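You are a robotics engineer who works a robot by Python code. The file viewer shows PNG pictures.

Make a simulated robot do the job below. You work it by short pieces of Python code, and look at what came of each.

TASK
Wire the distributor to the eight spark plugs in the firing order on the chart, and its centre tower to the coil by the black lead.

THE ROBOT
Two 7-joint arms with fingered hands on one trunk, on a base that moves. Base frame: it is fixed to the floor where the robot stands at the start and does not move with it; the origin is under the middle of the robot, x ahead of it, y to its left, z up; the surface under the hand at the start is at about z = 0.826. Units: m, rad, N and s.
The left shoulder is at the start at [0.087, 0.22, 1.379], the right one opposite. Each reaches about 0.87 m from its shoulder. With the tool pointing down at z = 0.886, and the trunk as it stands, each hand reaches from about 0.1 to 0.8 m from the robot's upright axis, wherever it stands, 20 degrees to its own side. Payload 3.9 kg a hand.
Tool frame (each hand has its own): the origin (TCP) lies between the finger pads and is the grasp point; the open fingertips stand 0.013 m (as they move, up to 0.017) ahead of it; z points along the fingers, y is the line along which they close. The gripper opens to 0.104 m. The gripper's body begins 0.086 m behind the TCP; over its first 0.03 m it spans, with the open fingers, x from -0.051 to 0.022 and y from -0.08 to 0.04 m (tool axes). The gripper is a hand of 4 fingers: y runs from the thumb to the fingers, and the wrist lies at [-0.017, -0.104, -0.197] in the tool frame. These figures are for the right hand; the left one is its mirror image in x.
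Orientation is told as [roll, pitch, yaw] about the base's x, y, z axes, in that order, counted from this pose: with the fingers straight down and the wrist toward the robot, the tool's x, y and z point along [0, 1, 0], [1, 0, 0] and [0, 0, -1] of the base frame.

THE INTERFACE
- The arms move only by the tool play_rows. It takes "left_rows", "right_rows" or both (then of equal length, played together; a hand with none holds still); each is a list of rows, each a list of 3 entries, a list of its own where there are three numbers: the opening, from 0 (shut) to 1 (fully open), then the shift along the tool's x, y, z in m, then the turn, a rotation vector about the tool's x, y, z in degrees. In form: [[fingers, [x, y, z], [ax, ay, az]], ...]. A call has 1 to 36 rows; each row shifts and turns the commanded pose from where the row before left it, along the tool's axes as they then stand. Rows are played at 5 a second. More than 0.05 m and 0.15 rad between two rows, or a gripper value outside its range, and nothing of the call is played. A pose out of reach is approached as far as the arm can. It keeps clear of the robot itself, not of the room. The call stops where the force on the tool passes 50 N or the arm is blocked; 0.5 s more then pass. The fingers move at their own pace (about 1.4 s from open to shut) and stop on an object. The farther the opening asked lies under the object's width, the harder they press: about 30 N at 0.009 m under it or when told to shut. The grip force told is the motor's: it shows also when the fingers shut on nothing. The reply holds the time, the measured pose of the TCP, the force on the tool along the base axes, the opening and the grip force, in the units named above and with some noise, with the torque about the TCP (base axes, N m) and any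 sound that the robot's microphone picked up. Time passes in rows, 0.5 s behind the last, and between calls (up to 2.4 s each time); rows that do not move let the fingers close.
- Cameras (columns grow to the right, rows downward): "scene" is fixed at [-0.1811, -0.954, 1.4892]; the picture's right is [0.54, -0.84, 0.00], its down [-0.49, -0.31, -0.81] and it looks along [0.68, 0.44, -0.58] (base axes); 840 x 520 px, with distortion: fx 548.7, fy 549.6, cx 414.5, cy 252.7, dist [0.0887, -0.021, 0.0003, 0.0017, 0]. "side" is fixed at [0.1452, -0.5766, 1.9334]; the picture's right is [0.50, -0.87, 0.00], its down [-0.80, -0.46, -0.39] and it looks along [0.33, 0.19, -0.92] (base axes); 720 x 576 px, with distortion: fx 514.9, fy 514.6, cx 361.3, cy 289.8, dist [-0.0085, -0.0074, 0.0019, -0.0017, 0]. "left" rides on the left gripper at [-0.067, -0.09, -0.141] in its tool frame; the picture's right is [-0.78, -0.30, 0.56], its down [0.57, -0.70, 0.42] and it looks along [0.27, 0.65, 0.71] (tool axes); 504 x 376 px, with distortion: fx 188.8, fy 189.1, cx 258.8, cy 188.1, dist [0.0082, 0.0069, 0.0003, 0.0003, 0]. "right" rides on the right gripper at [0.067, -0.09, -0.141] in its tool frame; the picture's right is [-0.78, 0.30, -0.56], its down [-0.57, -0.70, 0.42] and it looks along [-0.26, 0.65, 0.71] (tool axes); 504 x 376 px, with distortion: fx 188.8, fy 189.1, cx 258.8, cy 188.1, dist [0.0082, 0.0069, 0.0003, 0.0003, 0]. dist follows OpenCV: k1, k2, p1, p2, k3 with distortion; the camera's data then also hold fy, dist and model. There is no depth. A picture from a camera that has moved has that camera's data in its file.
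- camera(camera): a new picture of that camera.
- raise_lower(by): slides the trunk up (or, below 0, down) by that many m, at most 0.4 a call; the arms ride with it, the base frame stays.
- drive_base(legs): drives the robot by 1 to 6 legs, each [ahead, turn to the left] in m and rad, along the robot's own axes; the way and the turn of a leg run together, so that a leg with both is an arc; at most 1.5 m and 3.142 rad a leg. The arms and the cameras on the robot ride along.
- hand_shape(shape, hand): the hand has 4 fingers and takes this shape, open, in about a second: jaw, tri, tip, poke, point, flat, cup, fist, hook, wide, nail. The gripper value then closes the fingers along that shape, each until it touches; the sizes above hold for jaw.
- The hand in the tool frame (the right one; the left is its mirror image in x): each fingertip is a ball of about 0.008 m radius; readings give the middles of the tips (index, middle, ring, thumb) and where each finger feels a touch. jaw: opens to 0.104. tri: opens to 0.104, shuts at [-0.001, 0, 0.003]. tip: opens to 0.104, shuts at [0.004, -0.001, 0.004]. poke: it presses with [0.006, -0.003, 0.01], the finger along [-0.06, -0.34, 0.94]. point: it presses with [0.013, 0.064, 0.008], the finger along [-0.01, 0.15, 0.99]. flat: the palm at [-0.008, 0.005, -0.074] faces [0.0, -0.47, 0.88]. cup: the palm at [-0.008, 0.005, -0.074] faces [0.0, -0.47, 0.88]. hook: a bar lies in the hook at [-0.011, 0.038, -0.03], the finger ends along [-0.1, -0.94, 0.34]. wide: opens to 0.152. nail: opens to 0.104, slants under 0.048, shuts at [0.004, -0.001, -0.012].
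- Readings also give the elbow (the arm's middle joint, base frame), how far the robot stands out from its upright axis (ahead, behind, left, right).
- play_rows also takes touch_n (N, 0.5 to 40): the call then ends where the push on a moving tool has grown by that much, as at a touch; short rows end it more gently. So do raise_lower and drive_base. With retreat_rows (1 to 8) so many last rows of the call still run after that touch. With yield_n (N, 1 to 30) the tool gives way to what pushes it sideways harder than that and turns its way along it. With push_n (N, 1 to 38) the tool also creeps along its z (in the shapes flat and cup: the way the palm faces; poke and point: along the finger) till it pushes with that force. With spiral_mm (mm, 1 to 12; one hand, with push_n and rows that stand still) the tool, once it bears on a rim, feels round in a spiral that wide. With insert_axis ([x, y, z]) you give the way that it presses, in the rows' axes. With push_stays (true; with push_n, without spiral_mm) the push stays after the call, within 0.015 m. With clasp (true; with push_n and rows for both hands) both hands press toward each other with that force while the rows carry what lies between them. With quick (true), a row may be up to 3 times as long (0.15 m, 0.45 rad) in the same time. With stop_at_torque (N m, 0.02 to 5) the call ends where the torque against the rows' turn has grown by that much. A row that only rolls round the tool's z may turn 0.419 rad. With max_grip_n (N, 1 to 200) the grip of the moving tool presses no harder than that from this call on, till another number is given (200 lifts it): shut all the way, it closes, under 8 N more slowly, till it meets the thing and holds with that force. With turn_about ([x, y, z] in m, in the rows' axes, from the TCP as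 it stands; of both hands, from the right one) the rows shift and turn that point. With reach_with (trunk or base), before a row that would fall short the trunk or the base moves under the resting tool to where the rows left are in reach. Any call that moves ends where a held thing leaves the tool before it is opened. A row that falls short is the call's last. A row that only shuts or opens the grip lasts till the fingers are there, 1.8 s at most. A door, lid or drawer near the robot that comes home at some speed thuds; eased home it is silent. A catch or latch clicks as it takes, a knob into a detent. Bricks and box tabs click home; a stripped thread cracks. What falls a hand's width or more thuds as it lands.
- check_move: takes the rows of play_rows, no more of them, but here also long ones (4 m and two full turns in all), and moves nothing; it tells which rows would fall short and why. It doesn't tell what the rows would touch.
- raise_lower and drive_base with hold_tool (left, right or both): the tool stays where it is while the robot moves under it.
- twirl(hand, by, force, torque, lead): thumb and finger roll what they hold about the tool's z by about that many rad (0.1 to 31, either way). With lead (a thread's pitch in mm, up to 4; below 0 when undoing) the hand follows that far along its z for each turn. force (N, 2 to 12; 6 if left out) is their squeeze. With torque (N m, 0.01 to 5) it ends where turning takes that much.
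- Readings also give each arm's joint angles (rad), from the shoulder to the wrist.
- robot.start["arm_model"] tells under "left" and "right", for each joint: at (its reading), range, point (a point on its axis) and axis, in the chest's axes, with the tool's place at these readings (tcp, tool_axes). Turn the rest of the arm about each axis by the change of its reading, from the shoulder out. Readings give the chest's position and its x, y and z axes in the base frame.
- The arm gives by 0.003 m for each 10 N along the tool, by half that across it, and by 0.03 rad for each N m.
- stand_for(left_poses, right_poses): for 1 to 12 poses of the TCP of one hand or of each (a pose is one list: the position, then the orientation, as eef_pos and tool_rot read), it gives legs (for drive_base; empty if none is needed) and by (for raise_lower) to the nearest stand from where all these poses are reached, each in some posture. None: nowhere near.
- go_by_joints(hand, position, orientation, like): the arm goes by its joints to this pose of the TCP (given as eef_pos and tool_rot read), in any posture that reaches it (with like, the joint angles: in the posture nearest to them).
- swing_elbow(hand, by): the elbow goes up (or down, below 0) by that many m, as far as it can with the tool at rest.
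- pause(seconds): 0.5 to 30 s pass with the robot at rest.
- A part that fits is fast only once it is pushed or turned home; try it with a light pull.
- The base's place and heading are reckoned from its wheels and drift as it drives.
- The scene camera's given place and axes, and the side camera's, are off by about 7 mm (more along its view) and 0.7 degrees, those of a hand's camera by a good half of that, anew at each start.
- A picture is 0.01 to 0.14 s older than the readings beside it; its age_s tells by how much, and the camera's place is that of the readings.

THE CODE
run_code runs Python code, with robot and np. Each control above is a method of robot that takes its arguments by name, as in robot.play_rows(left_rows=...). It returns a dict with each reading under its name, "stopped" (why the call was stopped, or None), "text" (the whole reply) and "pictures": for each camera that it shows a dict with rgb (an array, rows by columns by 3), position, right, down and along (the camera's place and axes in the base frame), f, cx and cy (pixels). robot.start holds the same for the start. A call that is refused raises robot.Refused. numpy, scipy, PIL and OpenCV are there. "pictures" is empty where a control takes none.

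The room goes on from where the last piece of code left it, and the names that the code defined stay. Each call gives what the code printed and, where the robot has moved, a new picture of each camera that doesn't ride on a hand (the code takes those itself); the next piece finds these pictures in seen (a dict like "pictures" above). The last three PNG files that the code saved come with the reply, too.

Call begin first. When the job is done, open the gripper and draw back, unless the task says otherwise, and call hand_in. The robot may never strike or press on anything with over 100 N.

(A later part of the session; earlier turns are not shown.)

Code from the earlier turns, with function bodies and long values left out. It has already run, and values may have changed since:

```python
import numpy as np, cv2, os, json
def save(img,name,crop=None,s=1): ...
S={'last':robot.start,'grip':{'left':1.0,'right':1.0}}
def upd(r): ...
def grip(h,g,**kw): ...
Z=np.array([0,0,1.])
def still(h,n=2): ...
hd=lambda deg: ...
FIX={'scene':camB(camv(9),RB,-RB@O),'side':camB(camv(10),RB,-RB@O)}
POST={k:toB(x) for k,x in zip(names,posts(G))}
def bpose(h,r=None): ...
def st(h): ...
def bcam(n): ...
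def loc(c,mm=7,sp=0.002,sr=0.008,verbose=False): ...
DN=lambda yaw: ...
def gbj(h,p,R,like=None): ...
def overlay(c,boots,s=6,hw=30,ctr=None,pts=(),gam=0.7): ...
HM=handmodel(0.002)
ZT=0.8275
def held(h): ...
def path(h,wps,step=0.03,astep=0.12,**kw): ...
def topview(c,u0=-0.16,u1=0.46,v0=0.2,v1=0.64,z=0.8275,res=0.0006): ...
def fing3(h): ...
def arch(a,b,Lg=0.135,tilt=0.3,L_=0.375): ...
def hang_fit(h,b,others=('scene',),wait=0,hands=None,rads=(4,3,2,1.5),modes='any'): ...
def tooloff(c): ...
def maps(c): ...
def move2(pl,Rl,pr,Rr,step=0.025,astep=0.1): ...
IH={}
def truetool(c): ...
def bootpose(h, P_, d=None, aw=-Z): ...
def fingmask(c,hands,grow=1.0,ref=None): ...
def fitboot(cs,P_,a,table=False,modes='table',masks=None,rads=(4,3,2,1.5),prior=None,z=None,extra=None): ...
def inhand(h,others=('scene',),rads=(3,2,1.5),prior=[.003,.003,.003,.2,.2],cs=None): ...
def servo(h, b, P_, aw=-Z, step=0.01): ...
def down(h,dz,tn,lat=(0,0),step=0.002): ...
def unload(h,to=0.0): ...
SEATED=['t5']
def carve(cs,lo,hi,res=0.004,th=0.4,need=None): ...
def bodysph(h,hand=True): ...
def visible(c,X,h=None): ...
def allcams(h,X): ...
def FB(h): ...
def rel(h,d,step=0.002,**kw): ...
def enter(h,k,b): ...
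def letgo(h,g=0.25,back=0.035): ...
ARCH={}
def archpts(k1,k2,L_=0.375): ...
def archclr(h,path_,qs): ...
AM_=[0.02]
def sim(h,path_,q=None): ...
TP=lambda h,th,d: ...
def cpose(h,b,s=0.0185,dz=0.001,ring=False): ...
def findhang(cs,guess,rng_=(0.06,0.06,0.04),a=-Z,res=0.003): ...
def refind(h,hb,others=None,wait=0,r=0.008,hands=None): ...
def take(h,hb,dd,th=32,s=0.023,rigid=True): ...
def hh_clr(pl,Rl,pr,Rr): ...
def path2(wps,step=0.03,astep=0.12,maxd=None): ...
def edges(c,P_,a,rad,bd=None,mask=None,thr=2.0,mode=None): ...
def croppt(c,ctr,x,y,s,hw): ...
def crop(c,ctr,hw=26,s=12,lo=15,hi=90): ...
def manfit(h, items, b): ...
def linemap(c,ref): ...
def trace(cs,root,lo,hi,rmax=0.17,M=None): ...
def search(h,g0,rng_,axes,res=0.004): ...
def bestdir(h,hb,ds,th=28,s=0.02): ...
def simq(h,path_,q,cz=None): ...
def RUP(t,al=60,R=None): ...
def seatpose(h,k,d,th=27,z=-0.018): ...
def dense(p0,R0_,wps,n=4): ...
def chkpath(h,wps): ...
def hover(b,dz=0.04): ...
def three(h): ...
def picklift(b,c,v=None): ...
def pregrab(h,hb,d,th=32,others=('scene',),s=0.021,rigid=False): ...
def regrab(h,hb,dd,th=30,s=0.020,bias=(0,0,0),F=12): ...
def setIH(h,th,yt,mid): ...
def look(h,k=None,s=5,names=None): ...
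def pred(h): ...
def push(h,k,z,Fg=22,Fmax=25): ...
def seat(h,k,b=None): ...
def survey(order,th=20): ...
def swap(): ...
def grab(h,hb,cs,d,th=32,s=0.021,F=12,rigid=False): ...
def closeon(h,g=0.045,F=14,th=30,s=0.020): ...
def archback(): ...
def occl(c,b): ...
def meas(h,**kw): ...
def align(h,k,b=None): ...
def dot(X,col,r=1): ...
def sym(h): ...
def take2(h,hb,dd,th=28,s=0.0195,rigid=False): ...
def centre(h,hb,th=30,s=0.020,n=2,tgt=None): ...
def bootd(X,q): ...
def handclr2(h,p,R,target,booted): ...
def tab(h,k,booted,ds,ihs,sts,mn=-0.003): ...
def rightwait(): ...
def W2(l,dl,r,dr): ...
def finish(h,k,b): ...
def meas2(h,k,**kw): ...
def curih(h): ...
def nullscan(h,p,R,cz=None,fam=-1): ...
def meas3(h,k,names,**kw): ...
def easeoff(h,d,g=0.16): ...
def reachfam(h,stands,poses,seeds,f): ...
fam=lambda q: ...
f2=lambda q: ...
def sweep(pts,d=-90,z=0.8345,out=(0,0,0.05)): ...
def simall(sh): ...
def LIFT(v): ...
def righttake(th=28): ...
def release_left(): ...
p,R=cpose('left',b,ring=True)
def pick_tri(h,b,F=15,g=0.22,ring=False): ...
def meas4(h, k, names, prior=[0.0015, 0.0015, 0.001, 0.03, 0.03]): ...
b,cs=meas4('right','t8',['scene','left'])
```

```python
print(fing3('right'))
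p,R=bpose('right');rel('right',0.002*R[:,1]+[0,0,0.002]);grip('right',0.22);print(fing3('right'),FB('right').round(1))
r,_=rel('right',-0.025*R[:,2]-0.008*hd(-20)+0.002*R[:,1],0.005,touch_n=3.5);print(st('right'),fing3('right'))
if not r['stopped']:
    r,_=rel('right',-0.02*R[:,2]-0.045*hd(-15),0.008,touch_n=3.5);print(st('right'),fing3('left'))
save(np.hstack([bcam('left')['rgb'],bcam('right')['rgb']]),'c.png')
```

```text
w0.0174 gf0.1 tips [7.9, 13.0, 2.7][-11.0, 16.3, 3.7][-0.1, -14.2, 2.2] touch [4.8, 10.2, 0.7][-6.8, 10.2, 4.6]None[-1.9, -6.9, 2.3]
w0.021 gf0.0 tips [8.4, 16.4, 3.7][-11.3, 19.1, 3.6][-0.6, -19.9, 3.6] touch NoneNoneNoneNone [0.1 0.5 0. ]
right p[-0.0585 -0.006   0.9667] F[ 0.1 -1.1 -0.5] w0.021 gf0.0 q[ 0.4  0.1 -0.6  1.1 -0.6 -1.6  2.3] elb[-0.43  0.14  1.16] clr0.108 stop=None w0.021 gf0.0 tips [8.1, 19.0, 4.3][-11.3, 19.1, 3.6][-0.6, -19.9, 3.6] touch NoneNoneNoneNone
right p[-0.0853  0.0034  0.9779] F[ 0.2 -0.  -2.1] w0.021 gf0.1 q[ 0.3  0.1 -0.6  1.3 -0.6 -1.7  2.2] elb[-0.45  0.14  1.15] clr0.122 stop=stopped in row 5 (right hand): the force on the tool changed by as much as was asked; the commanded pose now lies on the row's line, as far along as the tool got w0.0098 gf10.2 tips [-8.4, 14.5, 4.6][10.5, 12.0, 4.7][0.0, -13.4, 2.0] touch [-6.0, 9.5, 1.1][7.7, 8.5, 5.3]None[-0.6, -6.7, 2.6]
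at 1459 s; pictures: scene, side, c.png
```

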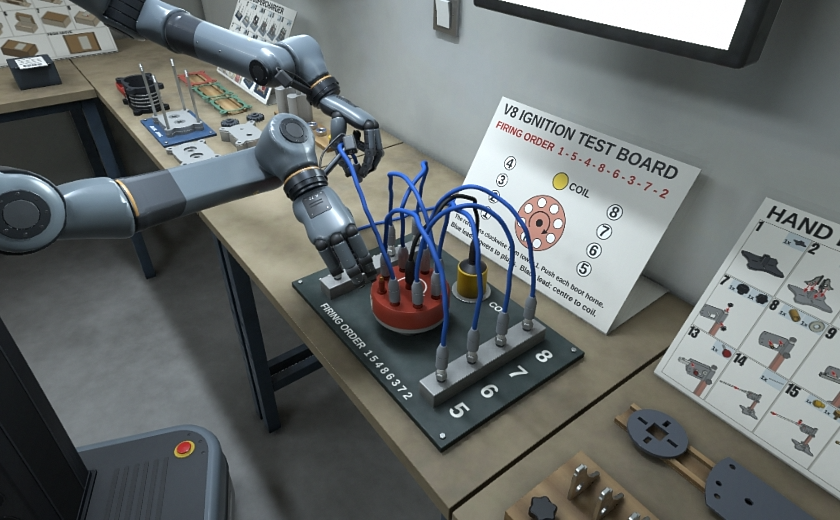

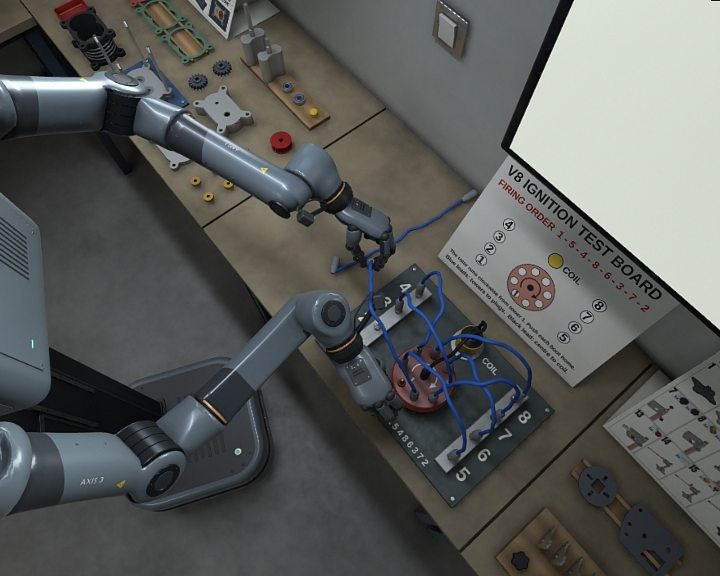

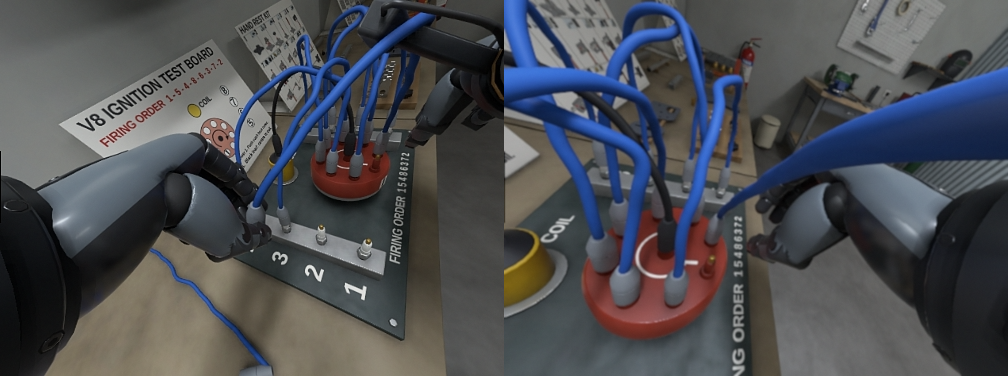

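```python
AM_[0]=-0.03
pr,Rr=bpose('right');w=(*bootpose('left',(0.04,0.215,1.07),hd(-135)),pr+[-0.012,0,-0.035],Rr);print(hh_clr(*w))
path2([w],step=0.01,astep=0.06)
print(st('right'));print(st('left'),fing3('left'));save(np.hstack([bcam('left')['rgb'],bcam('right')['rgb']]),'b.png')
r,_=rel('right',[-0.06,-0.005,-0.02],0.008,touch_n=3);print(st('right'),fing3('left'))
save(np.hstack([bcam('left')['rgb'],bcam('right')['rgb']]),'c.png')
```

```text
0.08645307729985204
right p[-0.0991  0.005   0.9429] F[-0.4 -0.  -0.5] w0.021 gf0.0 q[ 0.3  0.1 -0.6  1.2 -0.6 -1.6  2.3] elb[-0.47  0.14  1.15] clr0.092 stop=None
left p[0.0387 0.2182 1.0887] F[ 0.3  0.  -0.8] w0.0098 gf9.9 q[ 0.6  0.7 -0.8  1.7  0.9 -0.8  0.6] elb[-0.16  0.67  1.25] clr0.214 stop=None w0.0098 gf9.9 tips [-8.4, 14.5, 4.6][10.5, 12.0, 4.7][0.0, -13.4, 2.0] touch [-5.3, 9.1, 2.0][8.0, 6.4, 5.7]None[-0.7, -7.1, 2.7]
right p[-0.1578 -0.0002  0.9205] F[ 1.4  0.1 -0.6] w0.021 gf0.0 q[ 0.1  0.2 -0.7  1.4 -0.6 -1.6  2.3] elb[-0.53  0.13  1.14] clr0.105 stop=None w0.0102 gf10.0 tips [-7.8, 13.2, 3.8][10.5, 12.0, 4.7][0.0, -13.4, 2.0] touch [-4.8, 9.5, 2.6][8.2, 8.0, 5.5]None[-0.1, -7.3, 2.8]
at 1467 s; pictures: scene, side, b.png, c.png
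```

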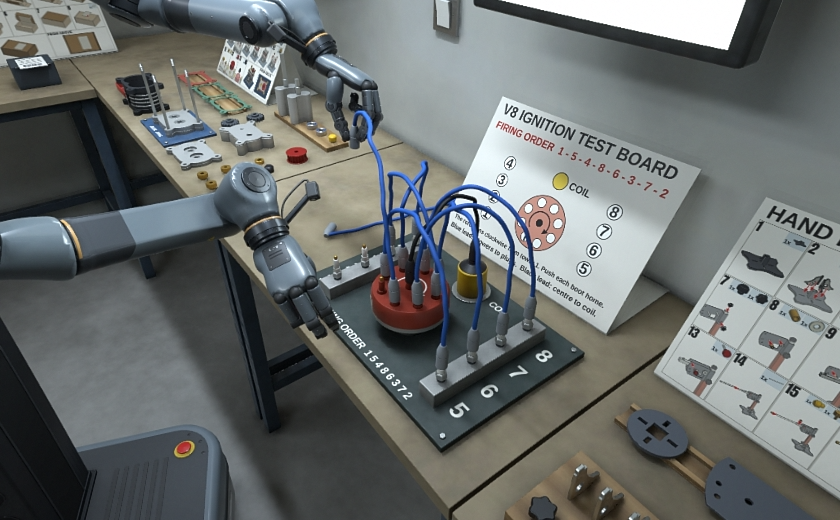

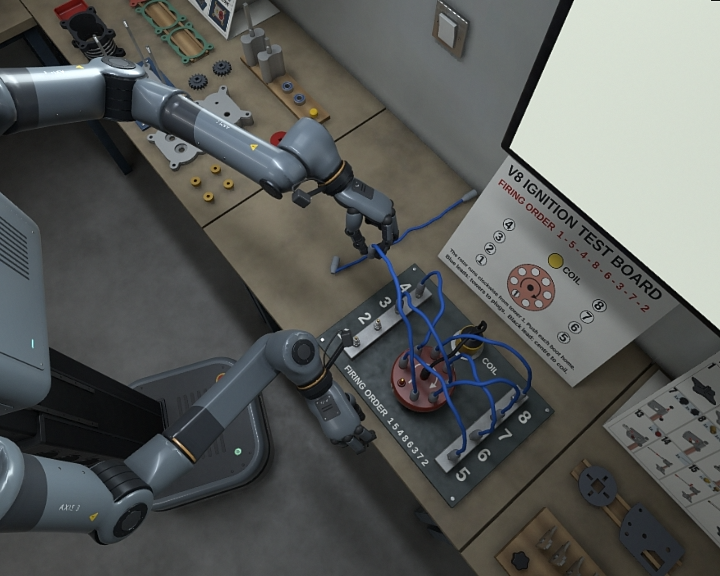

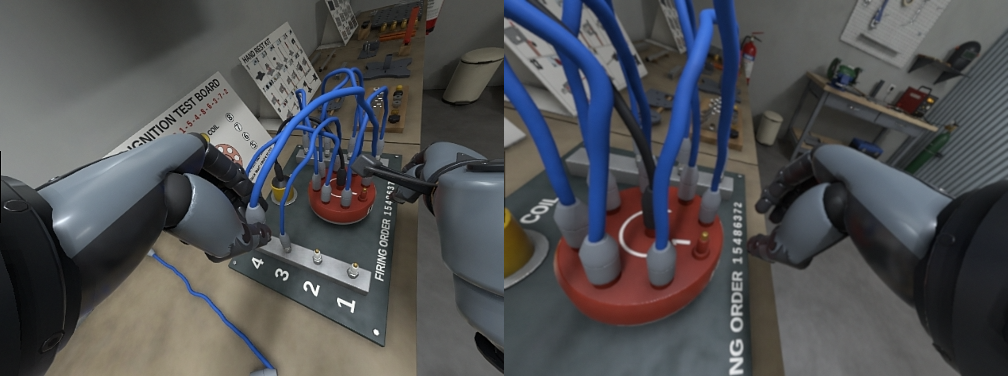

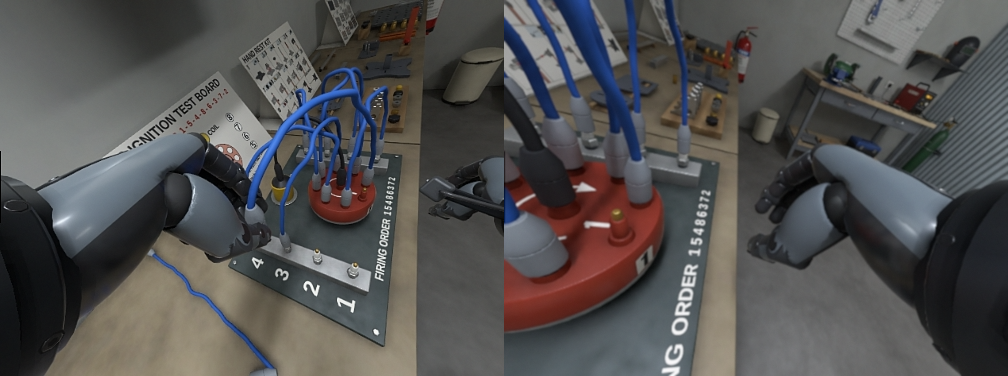

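```python
AM_[0]=0.0
wps=[((-0.19,-0.03,0.95),TP('right',22,10)),((-0.17,-0.04,0.96),TP('right',25,70))]
print(chkpath('right',wps)[:100]);path('right',wps,0.03);print(st('right'))
b,cs=meas('left')
path('left',[bootpose('left',(0.015,0.2,1.02),hd(-110)),bootpose('left',POST['p2']+[0,0.0,0.045],hd(-82))],0.02,0.1);print(st('left'),fing3('left'))
b,cs=meas3('left','p2',['scene','right'])
save(np.hstack([bcam('left')['rgb'],bcam('right')['rgb']]),'c.png')
```

```text
every row is in reach
right fingertips at the last pose, as now bent (base frame): [[0.263, -0.547, 
right p[-0.1703 -0.0409  0.9613] F[ 0.7  1.2 -0.1] w0.021 gf0.0 q[ 0.3  1.3 -1.1  1.8  0.7 -0.2  1.1] elb[-0.59 -0.09  1.33] clr0.195 stop=None
['left', 'scene'] left boot [0.0401 0.2187 1.0664] axis [ 0.013  0.078 -0.997] theta 26.4 ytilt -6.7 mid [-1.1  1.2  0.2] [(32, 0.24, True), (37, 0.09, True)] [37, None] [ 1.  -1.2  0.8]
left p[0.0032 0.1487 0.9733] F[ 0.1  0.3 -0.1] w0.0093 gf10.0 q[ 0.4  0.1 -0.9  1.3 -0.4 -1.   1.9] elb[-0.26  0.55  1.16] clr0.122 stop=None w0.0093 gf10.0 tips [-7.8, 13.2, 3.8][10.8, 12.2, 3.6][0.5, -12.9, 2.6] touch [-4.8, 8.1, 2.2][7.2, 6.9, 4.6]None[-0.1, -6.8, 3.0]
left boot [0.0042 0.1452 0.9516] axis [-0.022 -0.096 -0.995] theta 21.4 ytilt -8.5 mid [0.  1.8 1.7] [(43, 0.17, True), (36, 0.34, True), (51, 0.17, True)] [32, None, 19] [-0.5  0.3  0.2]
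 off [-0.0008 -0.0048  0.046 ]
at 1472 s; pictures: scene, side, b.png, c.png
```

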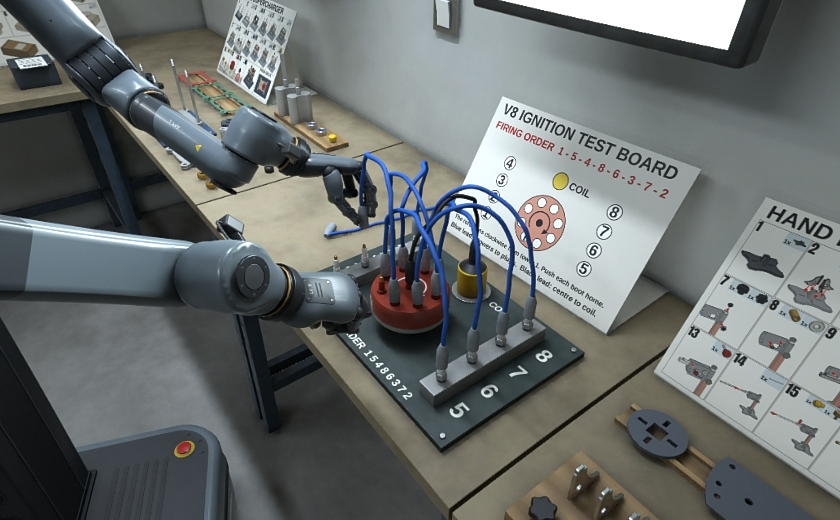

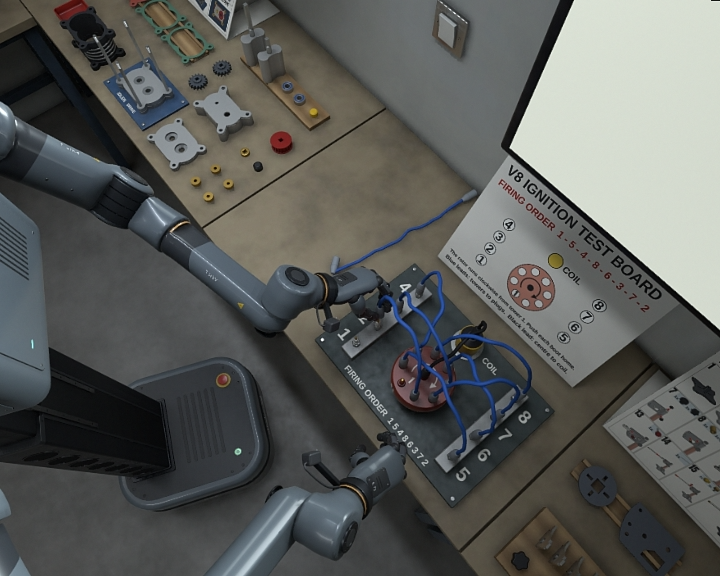

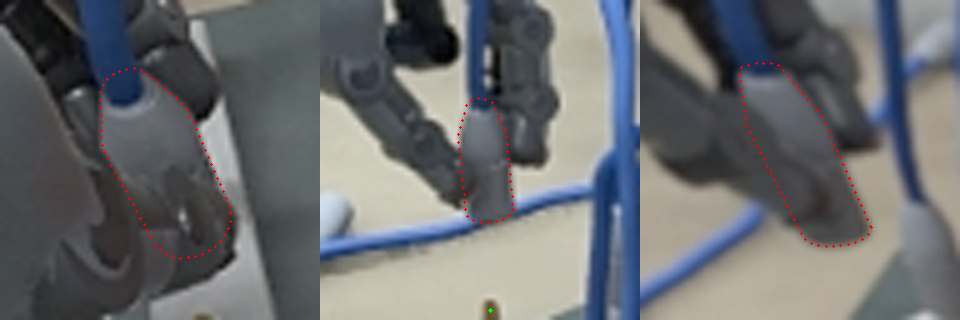

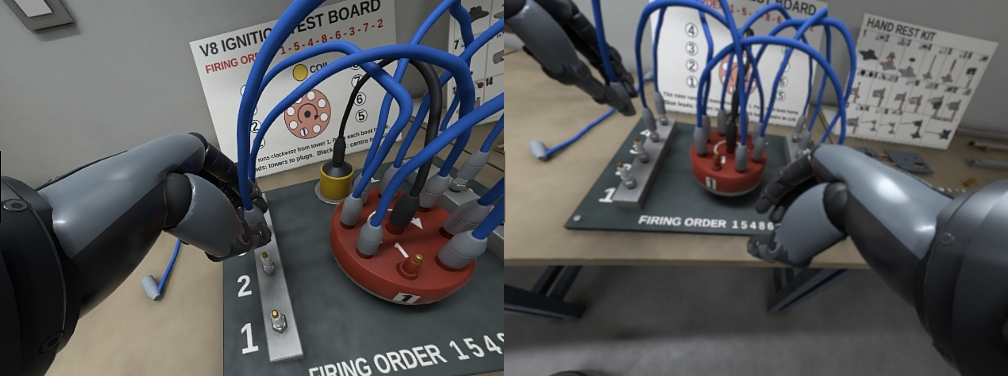

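```python
AM_[0]=-0.015
for i in range(3):
    servo('left',b,POST['p2']+[0,0,0.012],step=0.008)
    b,cs=meas3('left','p2',['scene','right'],prior=[.0015,.0015,.0015,.06,.06])
    if np.linalg.norm((b[0]-POST['p2'])[:2])<0.0015 and b[1][2]<-0.998: break
print(st('left'),fing3('left'))
```

```text
left boot [0.0055 0.1504 0.9183] axis [ 0.011 -0.011 -1.   ] theta 20.6 ytilt -8.4 mid [ 0.7 -1.1  1.9] [(45, 0.26, True), (35, 0.16, True), (41, 0.13, True)] [23, None, 20] [ 1.7  3.1 -3.5]
 off [0.0006 0.0004 0.0127]
left p[0.0041 0.1513 0.9401] F[0.5 0.1 0.2] w0.0097 gf10.0 q[ 0.5  0.1 -1.   1.1 -0.5 -1.   1.9] elb[-0.26  0.54  1.16] clr0.091 stop=None w0.0097 gf10.0 tips [-7.8, 13.2, 3.8][10.8, 12.2, 3.6][-0.2, -12.1, 2.7] touch [-5.3, 8.7, 2.3][6.8, 6.8, 4.8]None[-0.6, -7.1, 2.4]
at 1474 s; pictures: scene, side, b.png
```

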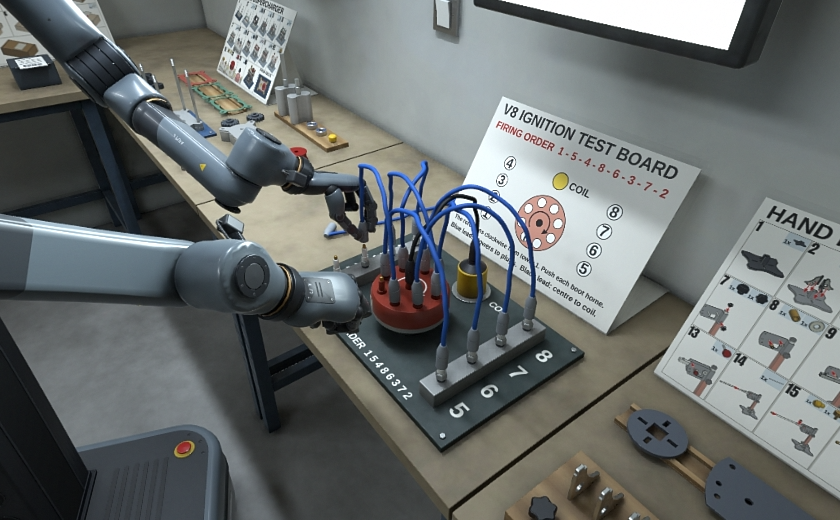

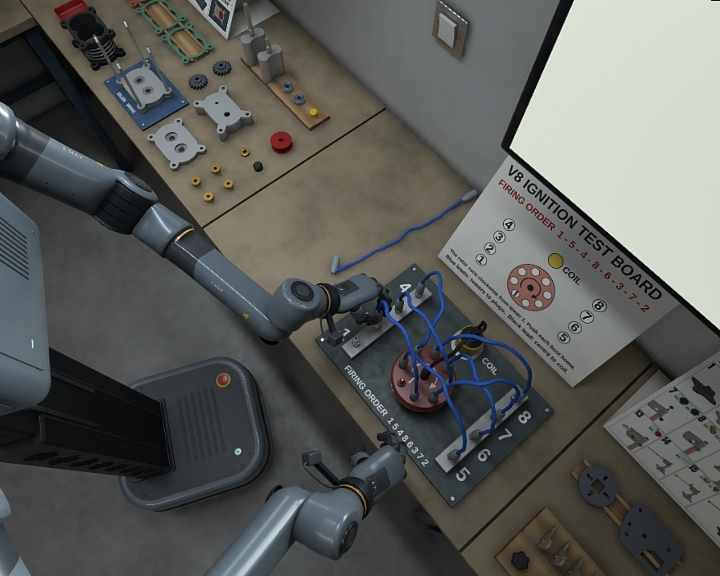

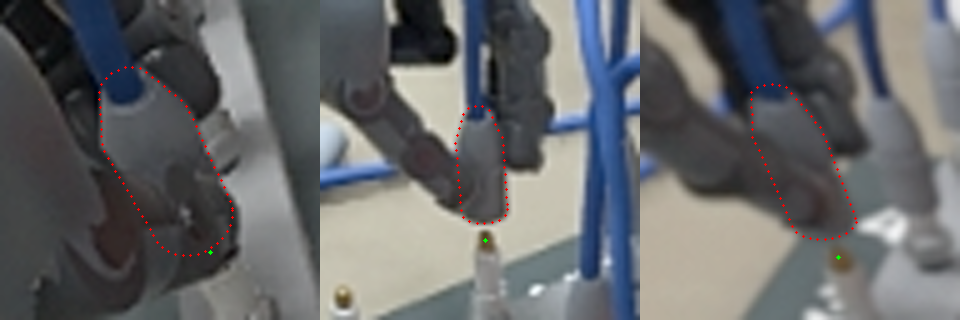

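```python
finish('left','p2',b)
print(st('left'))
```

```text
handclr (np.float64(0.017620456227603904), 'p3', 9)
entered to -0.0079 [-0.3 -0.7  0.5] []
 push z -0.0121 [-1.2  1.5  6. ] []
 push z -0.0124 [-2.4  1.1  9.9] []
 push z -0.0147 [-1.2  1.7 14.4] []
 push z -0.0194 [-1.5  0.1 12.1] ['heard: snap']
 unload [ 2.4 -1.8  0.2]
 pull [-1.2  1.5 -3.9] rise 0.0006 unload [0.7 0.2 1.1]
w0.0086 gf15.6 tips [-7.9, 12.9, 4.4][10.6, 12.4, 3.9][-0.1, -12.2, 2.4] touch [-5.3, 8.3, 1.8][6.9, 8.7, 6.0]None[0.2, -6.8, 2.7]
left p[0.0025 0.1494 0.9081] F[0.7 0.2 1.1] w0.0086 gf15.6 q[ 0.5  0.  -1.   1.  -0.5 -1.   2. ] elb[-0.27  0.52  1.16] clr0.061 stop=None
at 1488 s; pictures: scene, side, a.png
```

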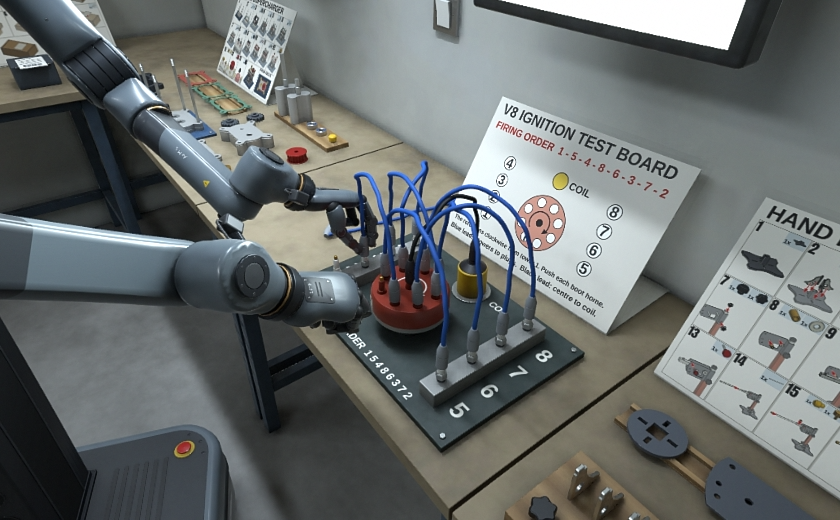

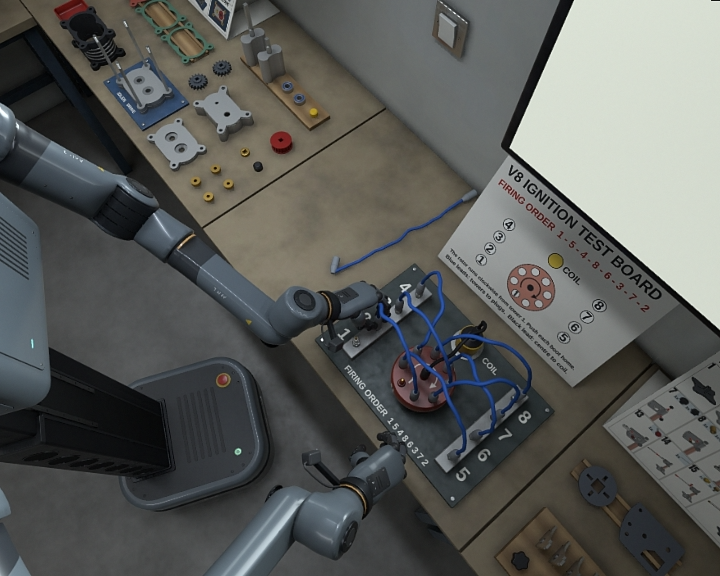

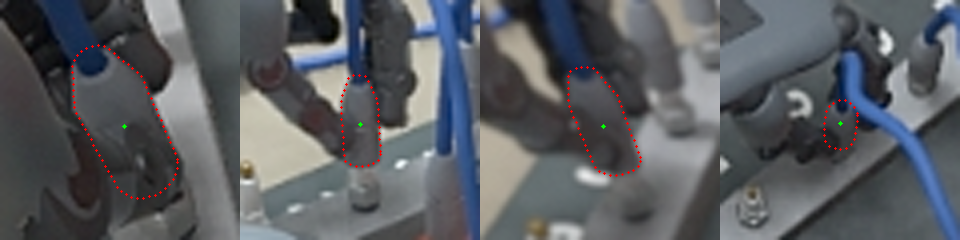

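```python
easeoff('left',-82,g=0.24)
p,R=bpose('left')
r,_=rel('left',[-0.01,0.07,0.03],0.012,touch_n=3.5);print(st('left'))
ARCH['t8']=archpts('t8','p2')
path('left',[((-0.02,0.36,0.99),TP('left',5,-90))],0.03);still('left');print(st('left'))
c=loc(bcam('left'));print(c['nlm']);save(np.hstack([topview(c,-0.1,0.46,0.2,0.5),topview(bcam('side'),-0.1,0.46,0.2,0.5),topview(bcam('scene'),-0.1,0.46,0.2,0.5)]),'a.png');save(c['rgb'],'b.png',s=2)
```

```text
w0.0261 gf0.1 tips [-8.8, 20.2, 4.3][10.6, 20.4, 3.8][-0.3, -21.3, 1.0] touch NoneNoneNoneNone [-0.1  0.8  0.5]
left p[-0.0046  0.1695  0.9371] F[-0.3 -0.4 -0.2] w0.0261 gf0.0 q[ 0.4  0.1 -1.   1.2 -0.5 -1.   1.9] elb[-0.27  0.55  1.16] clr0.094 stop=None
left p[-0.0165  0.2407  0.9653] F[-0.3 -0.9  0.3] w0.0261 gf0.0 q[ 0.3  0.3 -1.   1.6 -0.5 -1.1  1.8] elb[-0.28  0.63  1.15] clr0.158 stop=None
left p[-0.0199  0.3597  0.9891] F[-0.6  1.3  0.5] w0.0261 gf0.1 q[ 0.2  0.6 -0.8  1.9 -0.1 -1.3  1.4] elb[-0.27  0.71  1.18] clr0.245 stop=None
12
at 1497 s; pictures: scene, side, a.png, b.png
```

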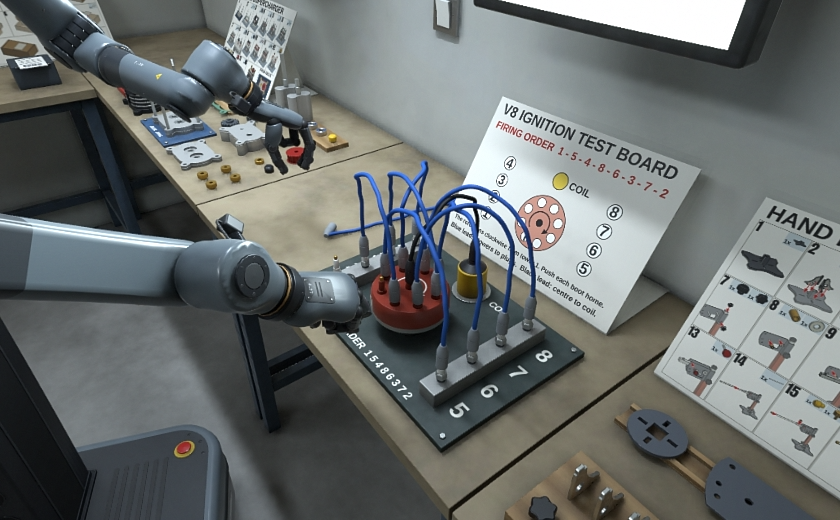

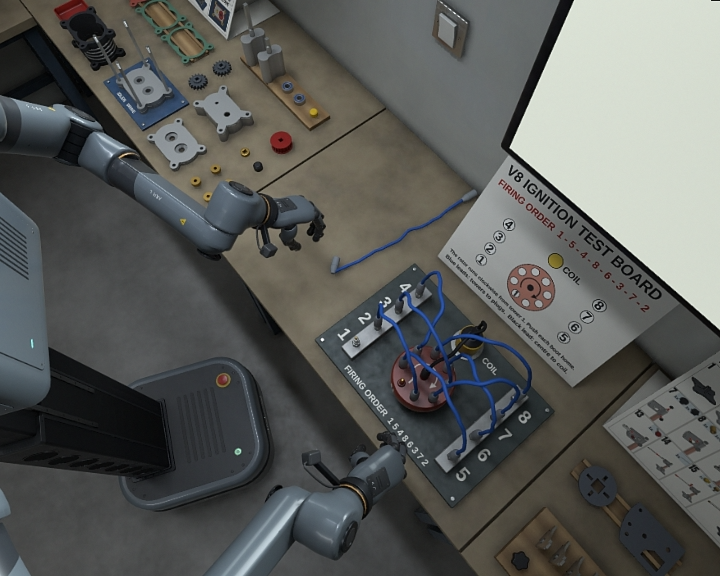

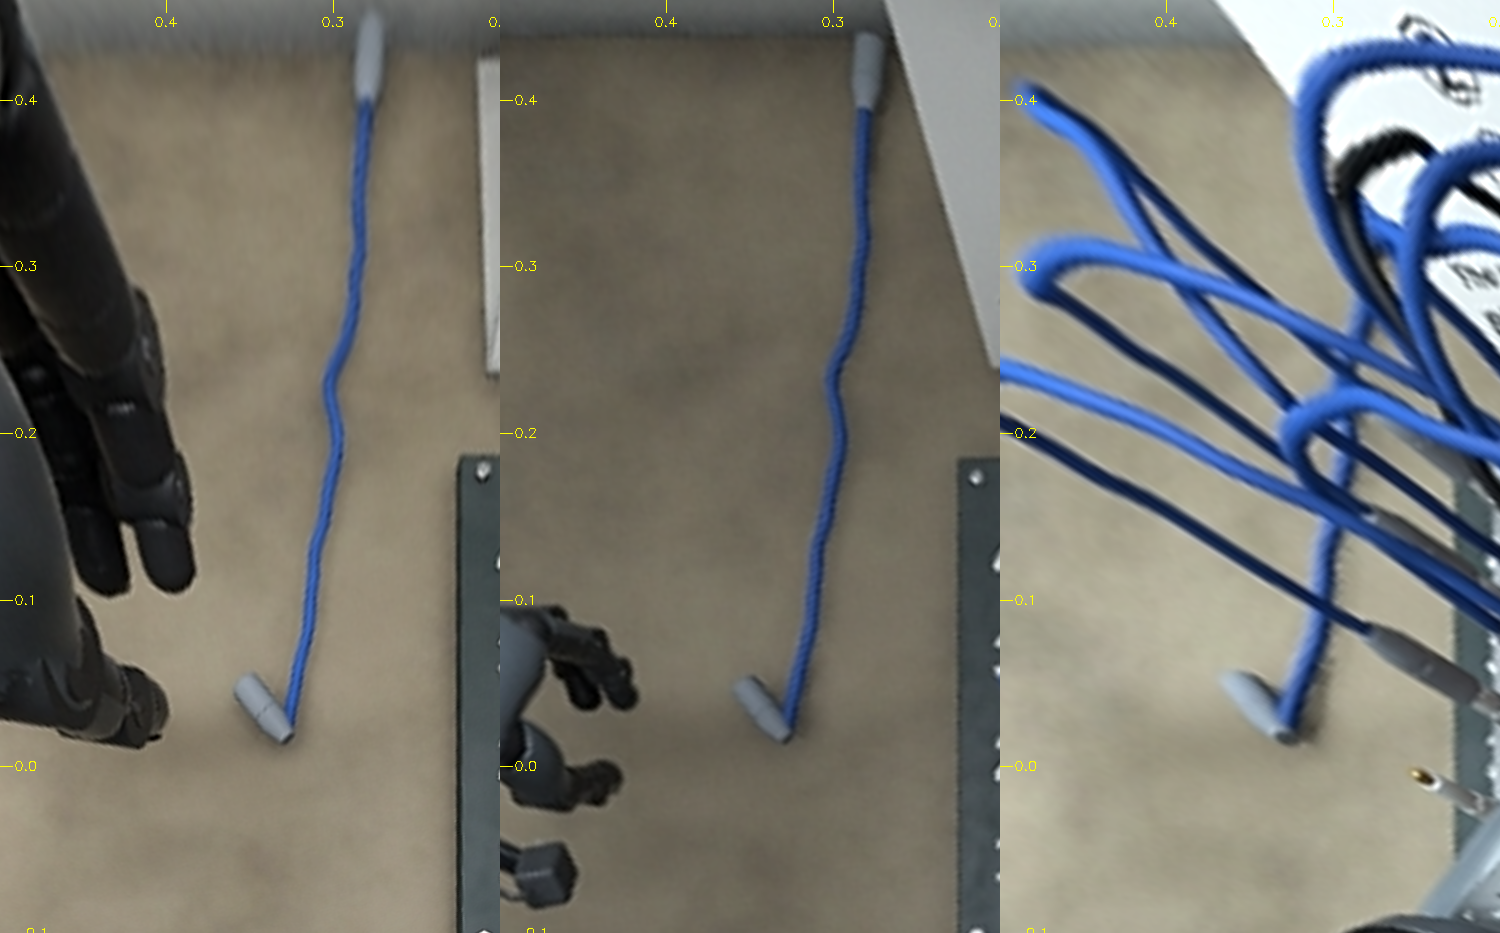

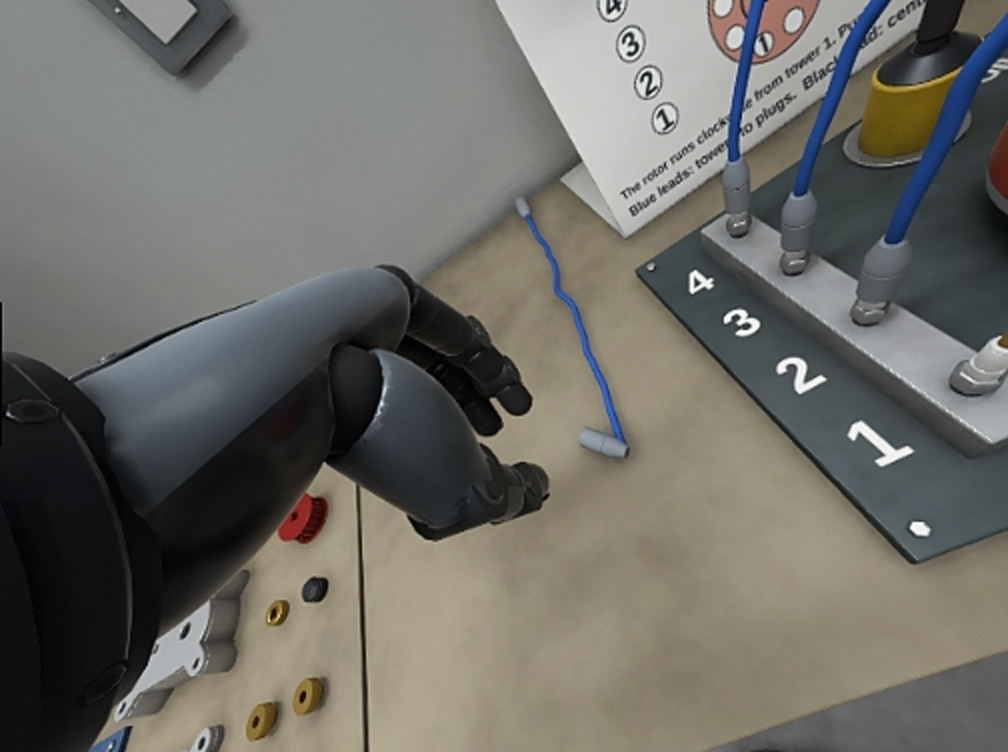

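```python
AM_[0]=0.0
path('left',[((0.095,0.352,0.90),TP('left',0,-90))],0.03)
sweep([(0.095,0.351),(0.049,0.353),(0.026,0.357),(0.008,0.354),(-0.002,0.351)],d=-90,out=(0.005,0.015,0.05))
path('left',[((-0.03,0.41,0.95),TP('left',5,-90))],0.03);still('left')
c=loc(bcam('left'));print(c['nlm']);save(np.hstack([topview(c,-0.1,0.2,0.22,0.45),topview(bcam('side'),-0.1,0.2,0.22,0.45)]),'a.png')
```

```text
left p[0.0968 0.3522 0.8367] F[ 0.7 -0.1 -0.2] w0.0023 gf0.1 w0.0023 gf0.1 tips [-8.3, 8.9, 3.6][11.2, 9.3, 4.3][-0.1, -10.0, 3.7] touch NoneNoneNoneNone
left p[0.0504 0.3519 0.8344] F[-0.7  0.6  0.3] w0.0023 gf0.2
left p[0.027  0.3581 0.8343] F[0.4 0.3 0.1] w0.0023 gf0.1 q[
left p[0.0091 0.3521 0.8331] F[ 0.2 -0.   0.1] w0.0023 gf0.1
left p[-0.0008  0.3524  0.8352] F[ 0.7 -0.3  0.3] w0.0023 gf
8
at 1516 s; pictures: scene, side, a.png
```

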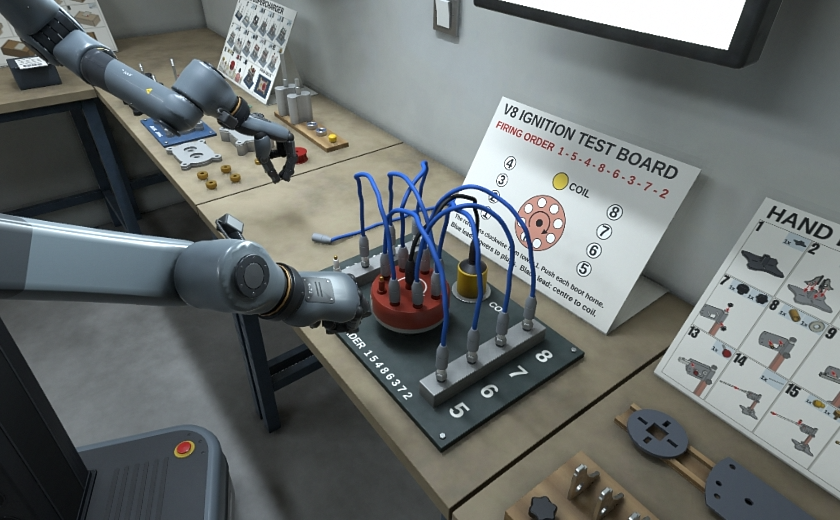

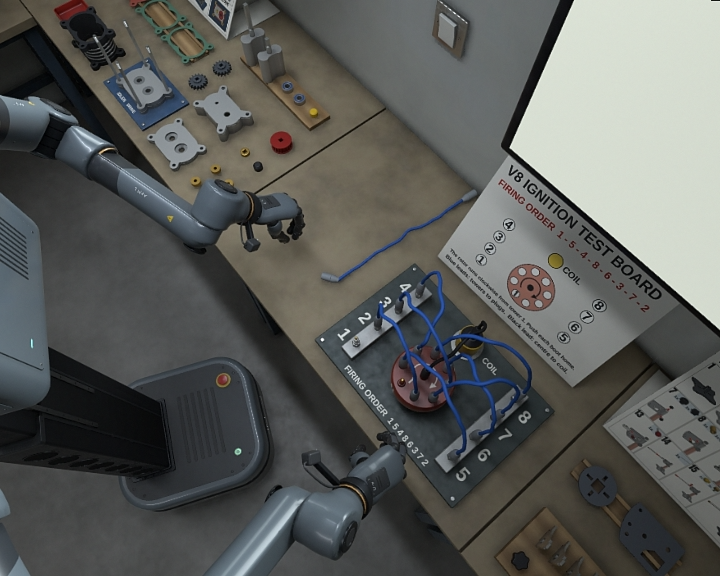

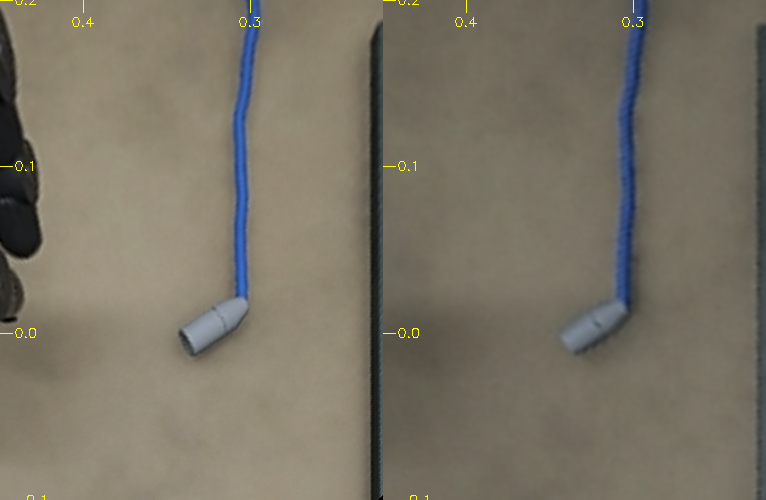

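```python
sweep([(0.033,0.352),(0.014,0.339),(0.002,0.331),(-0.008,0.325)],d=-90,out=(0.005,0.015,0.05))
path('left',[((-0.03,0.41,0.95),TP('left',5,-90))],0.03);still('left')
c=loc(bcam('left'));print(c['nlm']);save(np.hstack([topview(c,-0.1,0.2,0.22,0.45),topview(bcam('side'),-0.1,0.2,0.22,0.45)]),'a.png')
```

```text
left p[0.0304 0.3498 0.8334] F[-0.2  0.3  1.1] w0.0023 gf0.0 w0.0023 gf0.0 tips [-8.3, 8.9, 3.6][11.2, 9.3, 4.3][-0.1, -10.0, 3.7] touch NoneNoneNoneNone
left p[0.0141 0.3392 0.835 ] F[0.3 0.2 0.2] w0.0023 gf0.0 q[
left p[0.0004 0.3311 0.8345] F[0.4 0.1 0. ] w0.0023 gf0.2 q[
left p[-0.0094  0.3239  0.8326] F[ 0.2  0.4 -0.5] w0.0023 gf
8
at 1529 s; pictures: scene, side, a.png
```

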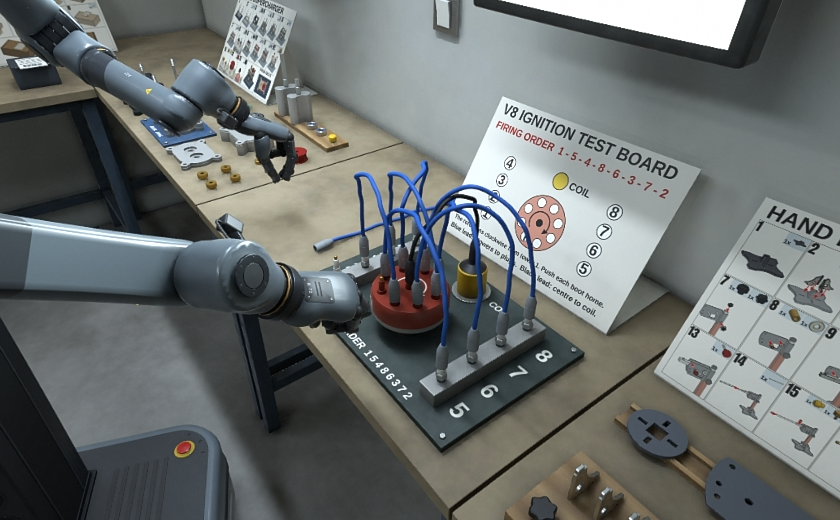

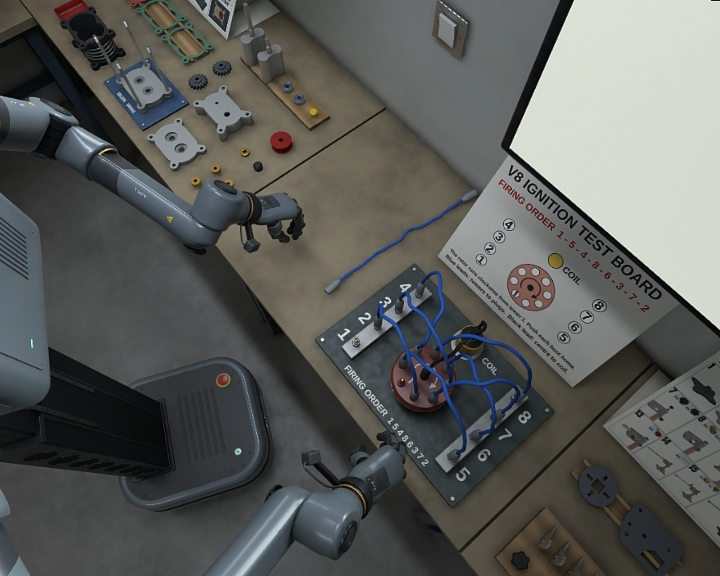

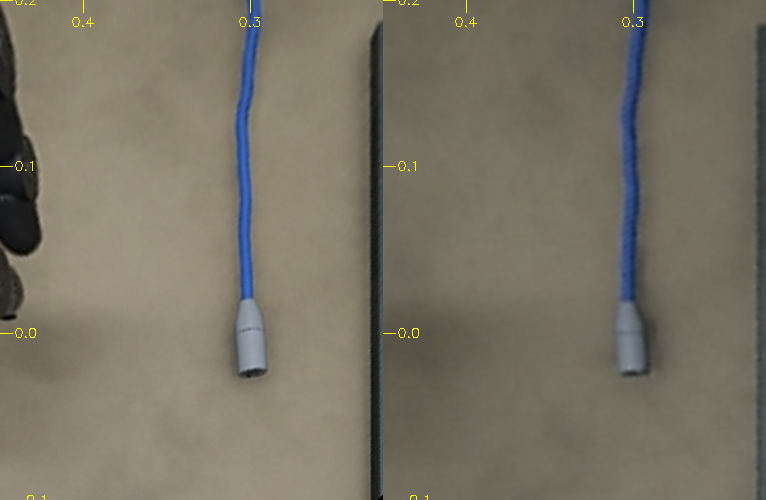

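```python
def tab2(h,k,booted,ds,ths,yts,mz=0.0):
    ih0=IH[h]
    for th in ths:
        for yt in yts:
            setIH(h,th,yt,(-2.5,1.5,mz));o=[]
            for d in ds:
                p,R=bootpose(h,POST[k]+[0,0,-0.018],hd(d));hc=handclr2(h,p,R,k,booted);o.append((hc[0],d,hc[1],hc[2]))
            m=max(o);print(h,th,yt,' '.join('%3.0f'%(a[0]*1000) for a in o),m[1:])
    IH[h]=ih0
ds=list(range(-70,31,10));print(ds)
tab2('right','t1',SEATED,ds,[15,25,35,45],[-12,-4,4])
ds=list(range(-80,21,10));print(ds)
tab2('left','t1',SEATED,ds,[15,25,35,45],[-12,-4,4])
print((HM[:45]*1000).round(0))
```

```text
[-70, -60, -50, -40, -30, -20, -10, 0, 10, 20, 30]
right 15 -12  -9  -9 -11 -11  -8  -3  -4  -3  -2  -6  -9 (10, 't8', 41)
right 15 -4 -16 -14 -12  -8  -6  -6 -10  -7  -4 -10 -12 (10, 't8', 41)
right 15 4 -10 -13 -11  -6  -7  -9 -11 -11 -10 -12 -12 (-40, 't2', 30)
right 25 -12  -8 -12 -10  -9  -5  -1  -2  -4  -3  -5 -10 (-20, 't8', 4)
right 25 -4 -11 -11  -9  -7  -4  -4  -6  -9  -7  -8 -12 (-30, 't2', 25)
right 25 4 -13 -10  -6  -4  -5  -7  -8 -11 -11 -11 -12 (-40, 't2', 26)
right 35 -12 -11 -11 -10  -8  -3   1   1  -2  -4  -4 -10 (-20, 't8', 4)
right 35 -4 -11 -11  -9  -6  -2  -2  -3  -6 -10  -8 -12 (-30, 't2', 25)
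right 35 4 -11  -7  -6  -3  -3  -5  -7  -9 -10 -10 -12 (-30, 't8', 3)
right 45 -12 -20 -11 -10  -5  -1   2   1   1  -3  -6 -10 (-20, 't2', 23)
right 45 -4 -11 -10  -8  -5  -1  -1  -2  -3  -7 -11 -12 (-20, 't8', 4)
right 45 4 -10  -7  -5  -3  -1  -3  -5  -7 -10 -10 -12 (-30, 't8', 2)
[-80, -70, -60, -50, -40, -30, -20, -10, 0, 10, 20]
left 15 -12  -9  -8  -4  -1  -4  -4  -5 -10 -11 -11 -10 (-50, 't2', 9)
left 15 -4 -12 -12  -7  -5  -9  -9  -5  -7 -11 -13 -15 (-50, 't2', 11)
left 15 4 -12 -12 -11 -11 -10 -10  -8  -6  -8 -13 -12 (-10, 't2', 4)
left 25 -12 -12  -8  -2  -4  -3  -1  -3  -7 -10 -12 -11 (-30, 't2', 4)
left 25 -4 -12 -10  -7  -9  -8  -4  -4  -5  -8 -11 -11 (-20, 't2', 4)
left 25 4 -12 -12 -11 -11 -10  -8  -6  -3  -5  -8 -13 (-10, 't2', 3)
left 35 -12 -12  -7  -5  -3  -0   0  -1  -5  -9 -11 -12 (-30, 't2', 4)
left 35 -4 -12 -10 -10  -8  -4  -3  -2  -4  -7 -10 -11 (-20, 't2', 4)
left 35 4 -12 -12 -10 -10  -8  -6  -4  -2  -5  -6 -10 (-10, 't8', 25)
left 45 -12 -12  -7  -5  -1   1   2   0  -3  -8 -10 -11 (-30, 't2', 4)
left 45 -4 -12 -11  -9  -5  -3  -1   0  -3  -6 -10 -11 (-20, 't2', 2)
left 45 4 -12 -10 -10  -8  -6  -4  -2  -1  -4  -7  -9 (-10, 't8', 24)
[[   8.   16.    4.    8.]
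 [   9.   19.    1.    8.]
 [  10.   21.   -3.    9.]
 [  10.   23.   -6.    9.]
 [  11.   26.  -10.   10.]
 [  11.   26.  -10.   10.]
 [  11.   28.  -15.   10.]
 [  11.   31.  -21.   10.]
 [  11.   33.  -27.   11.]
 [  11.   36.  -32.   11.]
 [  11.   36.  -32.   11.]
 [  12.   33.  -44.   11.]
 [  12.   31.  -56.   12.]
 [  12.   28.  -68.   12.]
 [  12.   26.  -80.   12.]
 [  12.   26.  -80.   12.]
 [   9.    5.  -91.   14.]
 [   6.  -17. -103.   17.]
 [   3.  -38. -114.   20.]
 [   0.  -60. -125.   22.]
 [   8.   18.   12.    3.]
 [   3.  -19.   12.    3.]
 [   0.  -16.    3.    8.]
 [   1.  -19.   -2.    9.]
 [   1.  -21.   -6.    9.]
 [   2.  -23.  -11.   10.]
 [   2.  -26.  -16.   10.]
 [   2.  -26.  -16.   10.]
 [   2.  -28.  -25.   11.]
 [   3.  -30.  -33.   12.]
 [   3.  -33.  -42.   12.]
 [   4.  -35.  -51.   13.]
 [   4.  -35.  -51.   13.]
 [   3.  -32.  -59.   14.]
 [   3.  -30.  -68.   14.]
 [   3.  -27.  -76.   15.]
 [   3.  -25.  -85.   16.]
 [ -12.   28.  -80.   12.]
 [ -12.   29.  -67.   12.]
 [ -12.   30.  -54.   12.]
 [ -12.   32.  -41.   12.]
 [ -12.   33.  -28.   12.]
 [ -12.   33.  -28.   12.]
 [ -11.   25.  -28.   12.]
 [ -11.   16.  -28.   12.]]
at 1529 s; pictures: none, as the robot has not moved
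```

```python
path('left',[((-0.02,0.47,1.02),DN(-90))],0.03)
gbj('left',[-0.02,0.47,1.02],DN(-90),like=[-0.3,0.9,-0.2,2.0,1.5,-1.0,-0.9]);print(st('left'))
upd(robot.swing_elbow(hand='left',by=0.05));print(st('left'))
grip('right',0.4)
wps=[((-0.16,0.0,1.2),TP('right',25,75)),((0,0.2,1.27),TP('right',30,80))]
print(chkpath('right',wps)[:100]);path('right',wps,0.035);print(st('right'))
b=(np.array([-0.024,0.299,ZT]),hd(181))
b,c=hover(b);print(st('left'));save(overlay(c,[b],6,35),'a.png')
```

```text
left p[-0.0208  0.4706  1.0213] F[ 0.1  0.6 -0.2] w0.0023 gf0.0 q[-0.   0.8 -0.2  2.   1.2 -1.2 -0.8] elb[-0.29  0.78  1.22] clr0.273 stop=None
left p[-0.0209  0.4704  1.0214] F[ 0.1  0.3 -0.7] w0.0023 gf0.1 q[ 0.1  1.  -0.4  2.   1.4 -1.  -0.7] elb[-0.26  0.81  1.26] clr0.278 stop=None
every row is in reach
right fingertips at the last pose, as now bent (base frame): [[0.513, -0.378, 
right p[-0.003   0.2011  1.2719] F[-0.4 -0.   0. ] w0.0381 gf0.1 q[ 1.1  1.  -1.   2.   1.1 -0.9  1.3] elb[-0.42 -0.08  1.39] clr0.279 stop=None
(array([-0.0225,  0.3002,  0.8275]), array([-0.9974, -0.0715,  0.    ])) [(54, 0.47, False)] 18 [-0.0008 -0.0005 -0.0018  0.0008 -0.0006  0.0009]
left p[-0.0073  0.3018  0.8727] F[ 0.8 -0.4  1. ] w0.0224 gf0.0 q[ 0.5  0.6 -1.   1.4  1.2 -0.7 -0.6] elb[-0.19  0.66  1.21] clr0.131 stop=None
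at 1544 s; pictures: scene, side, a.png
```

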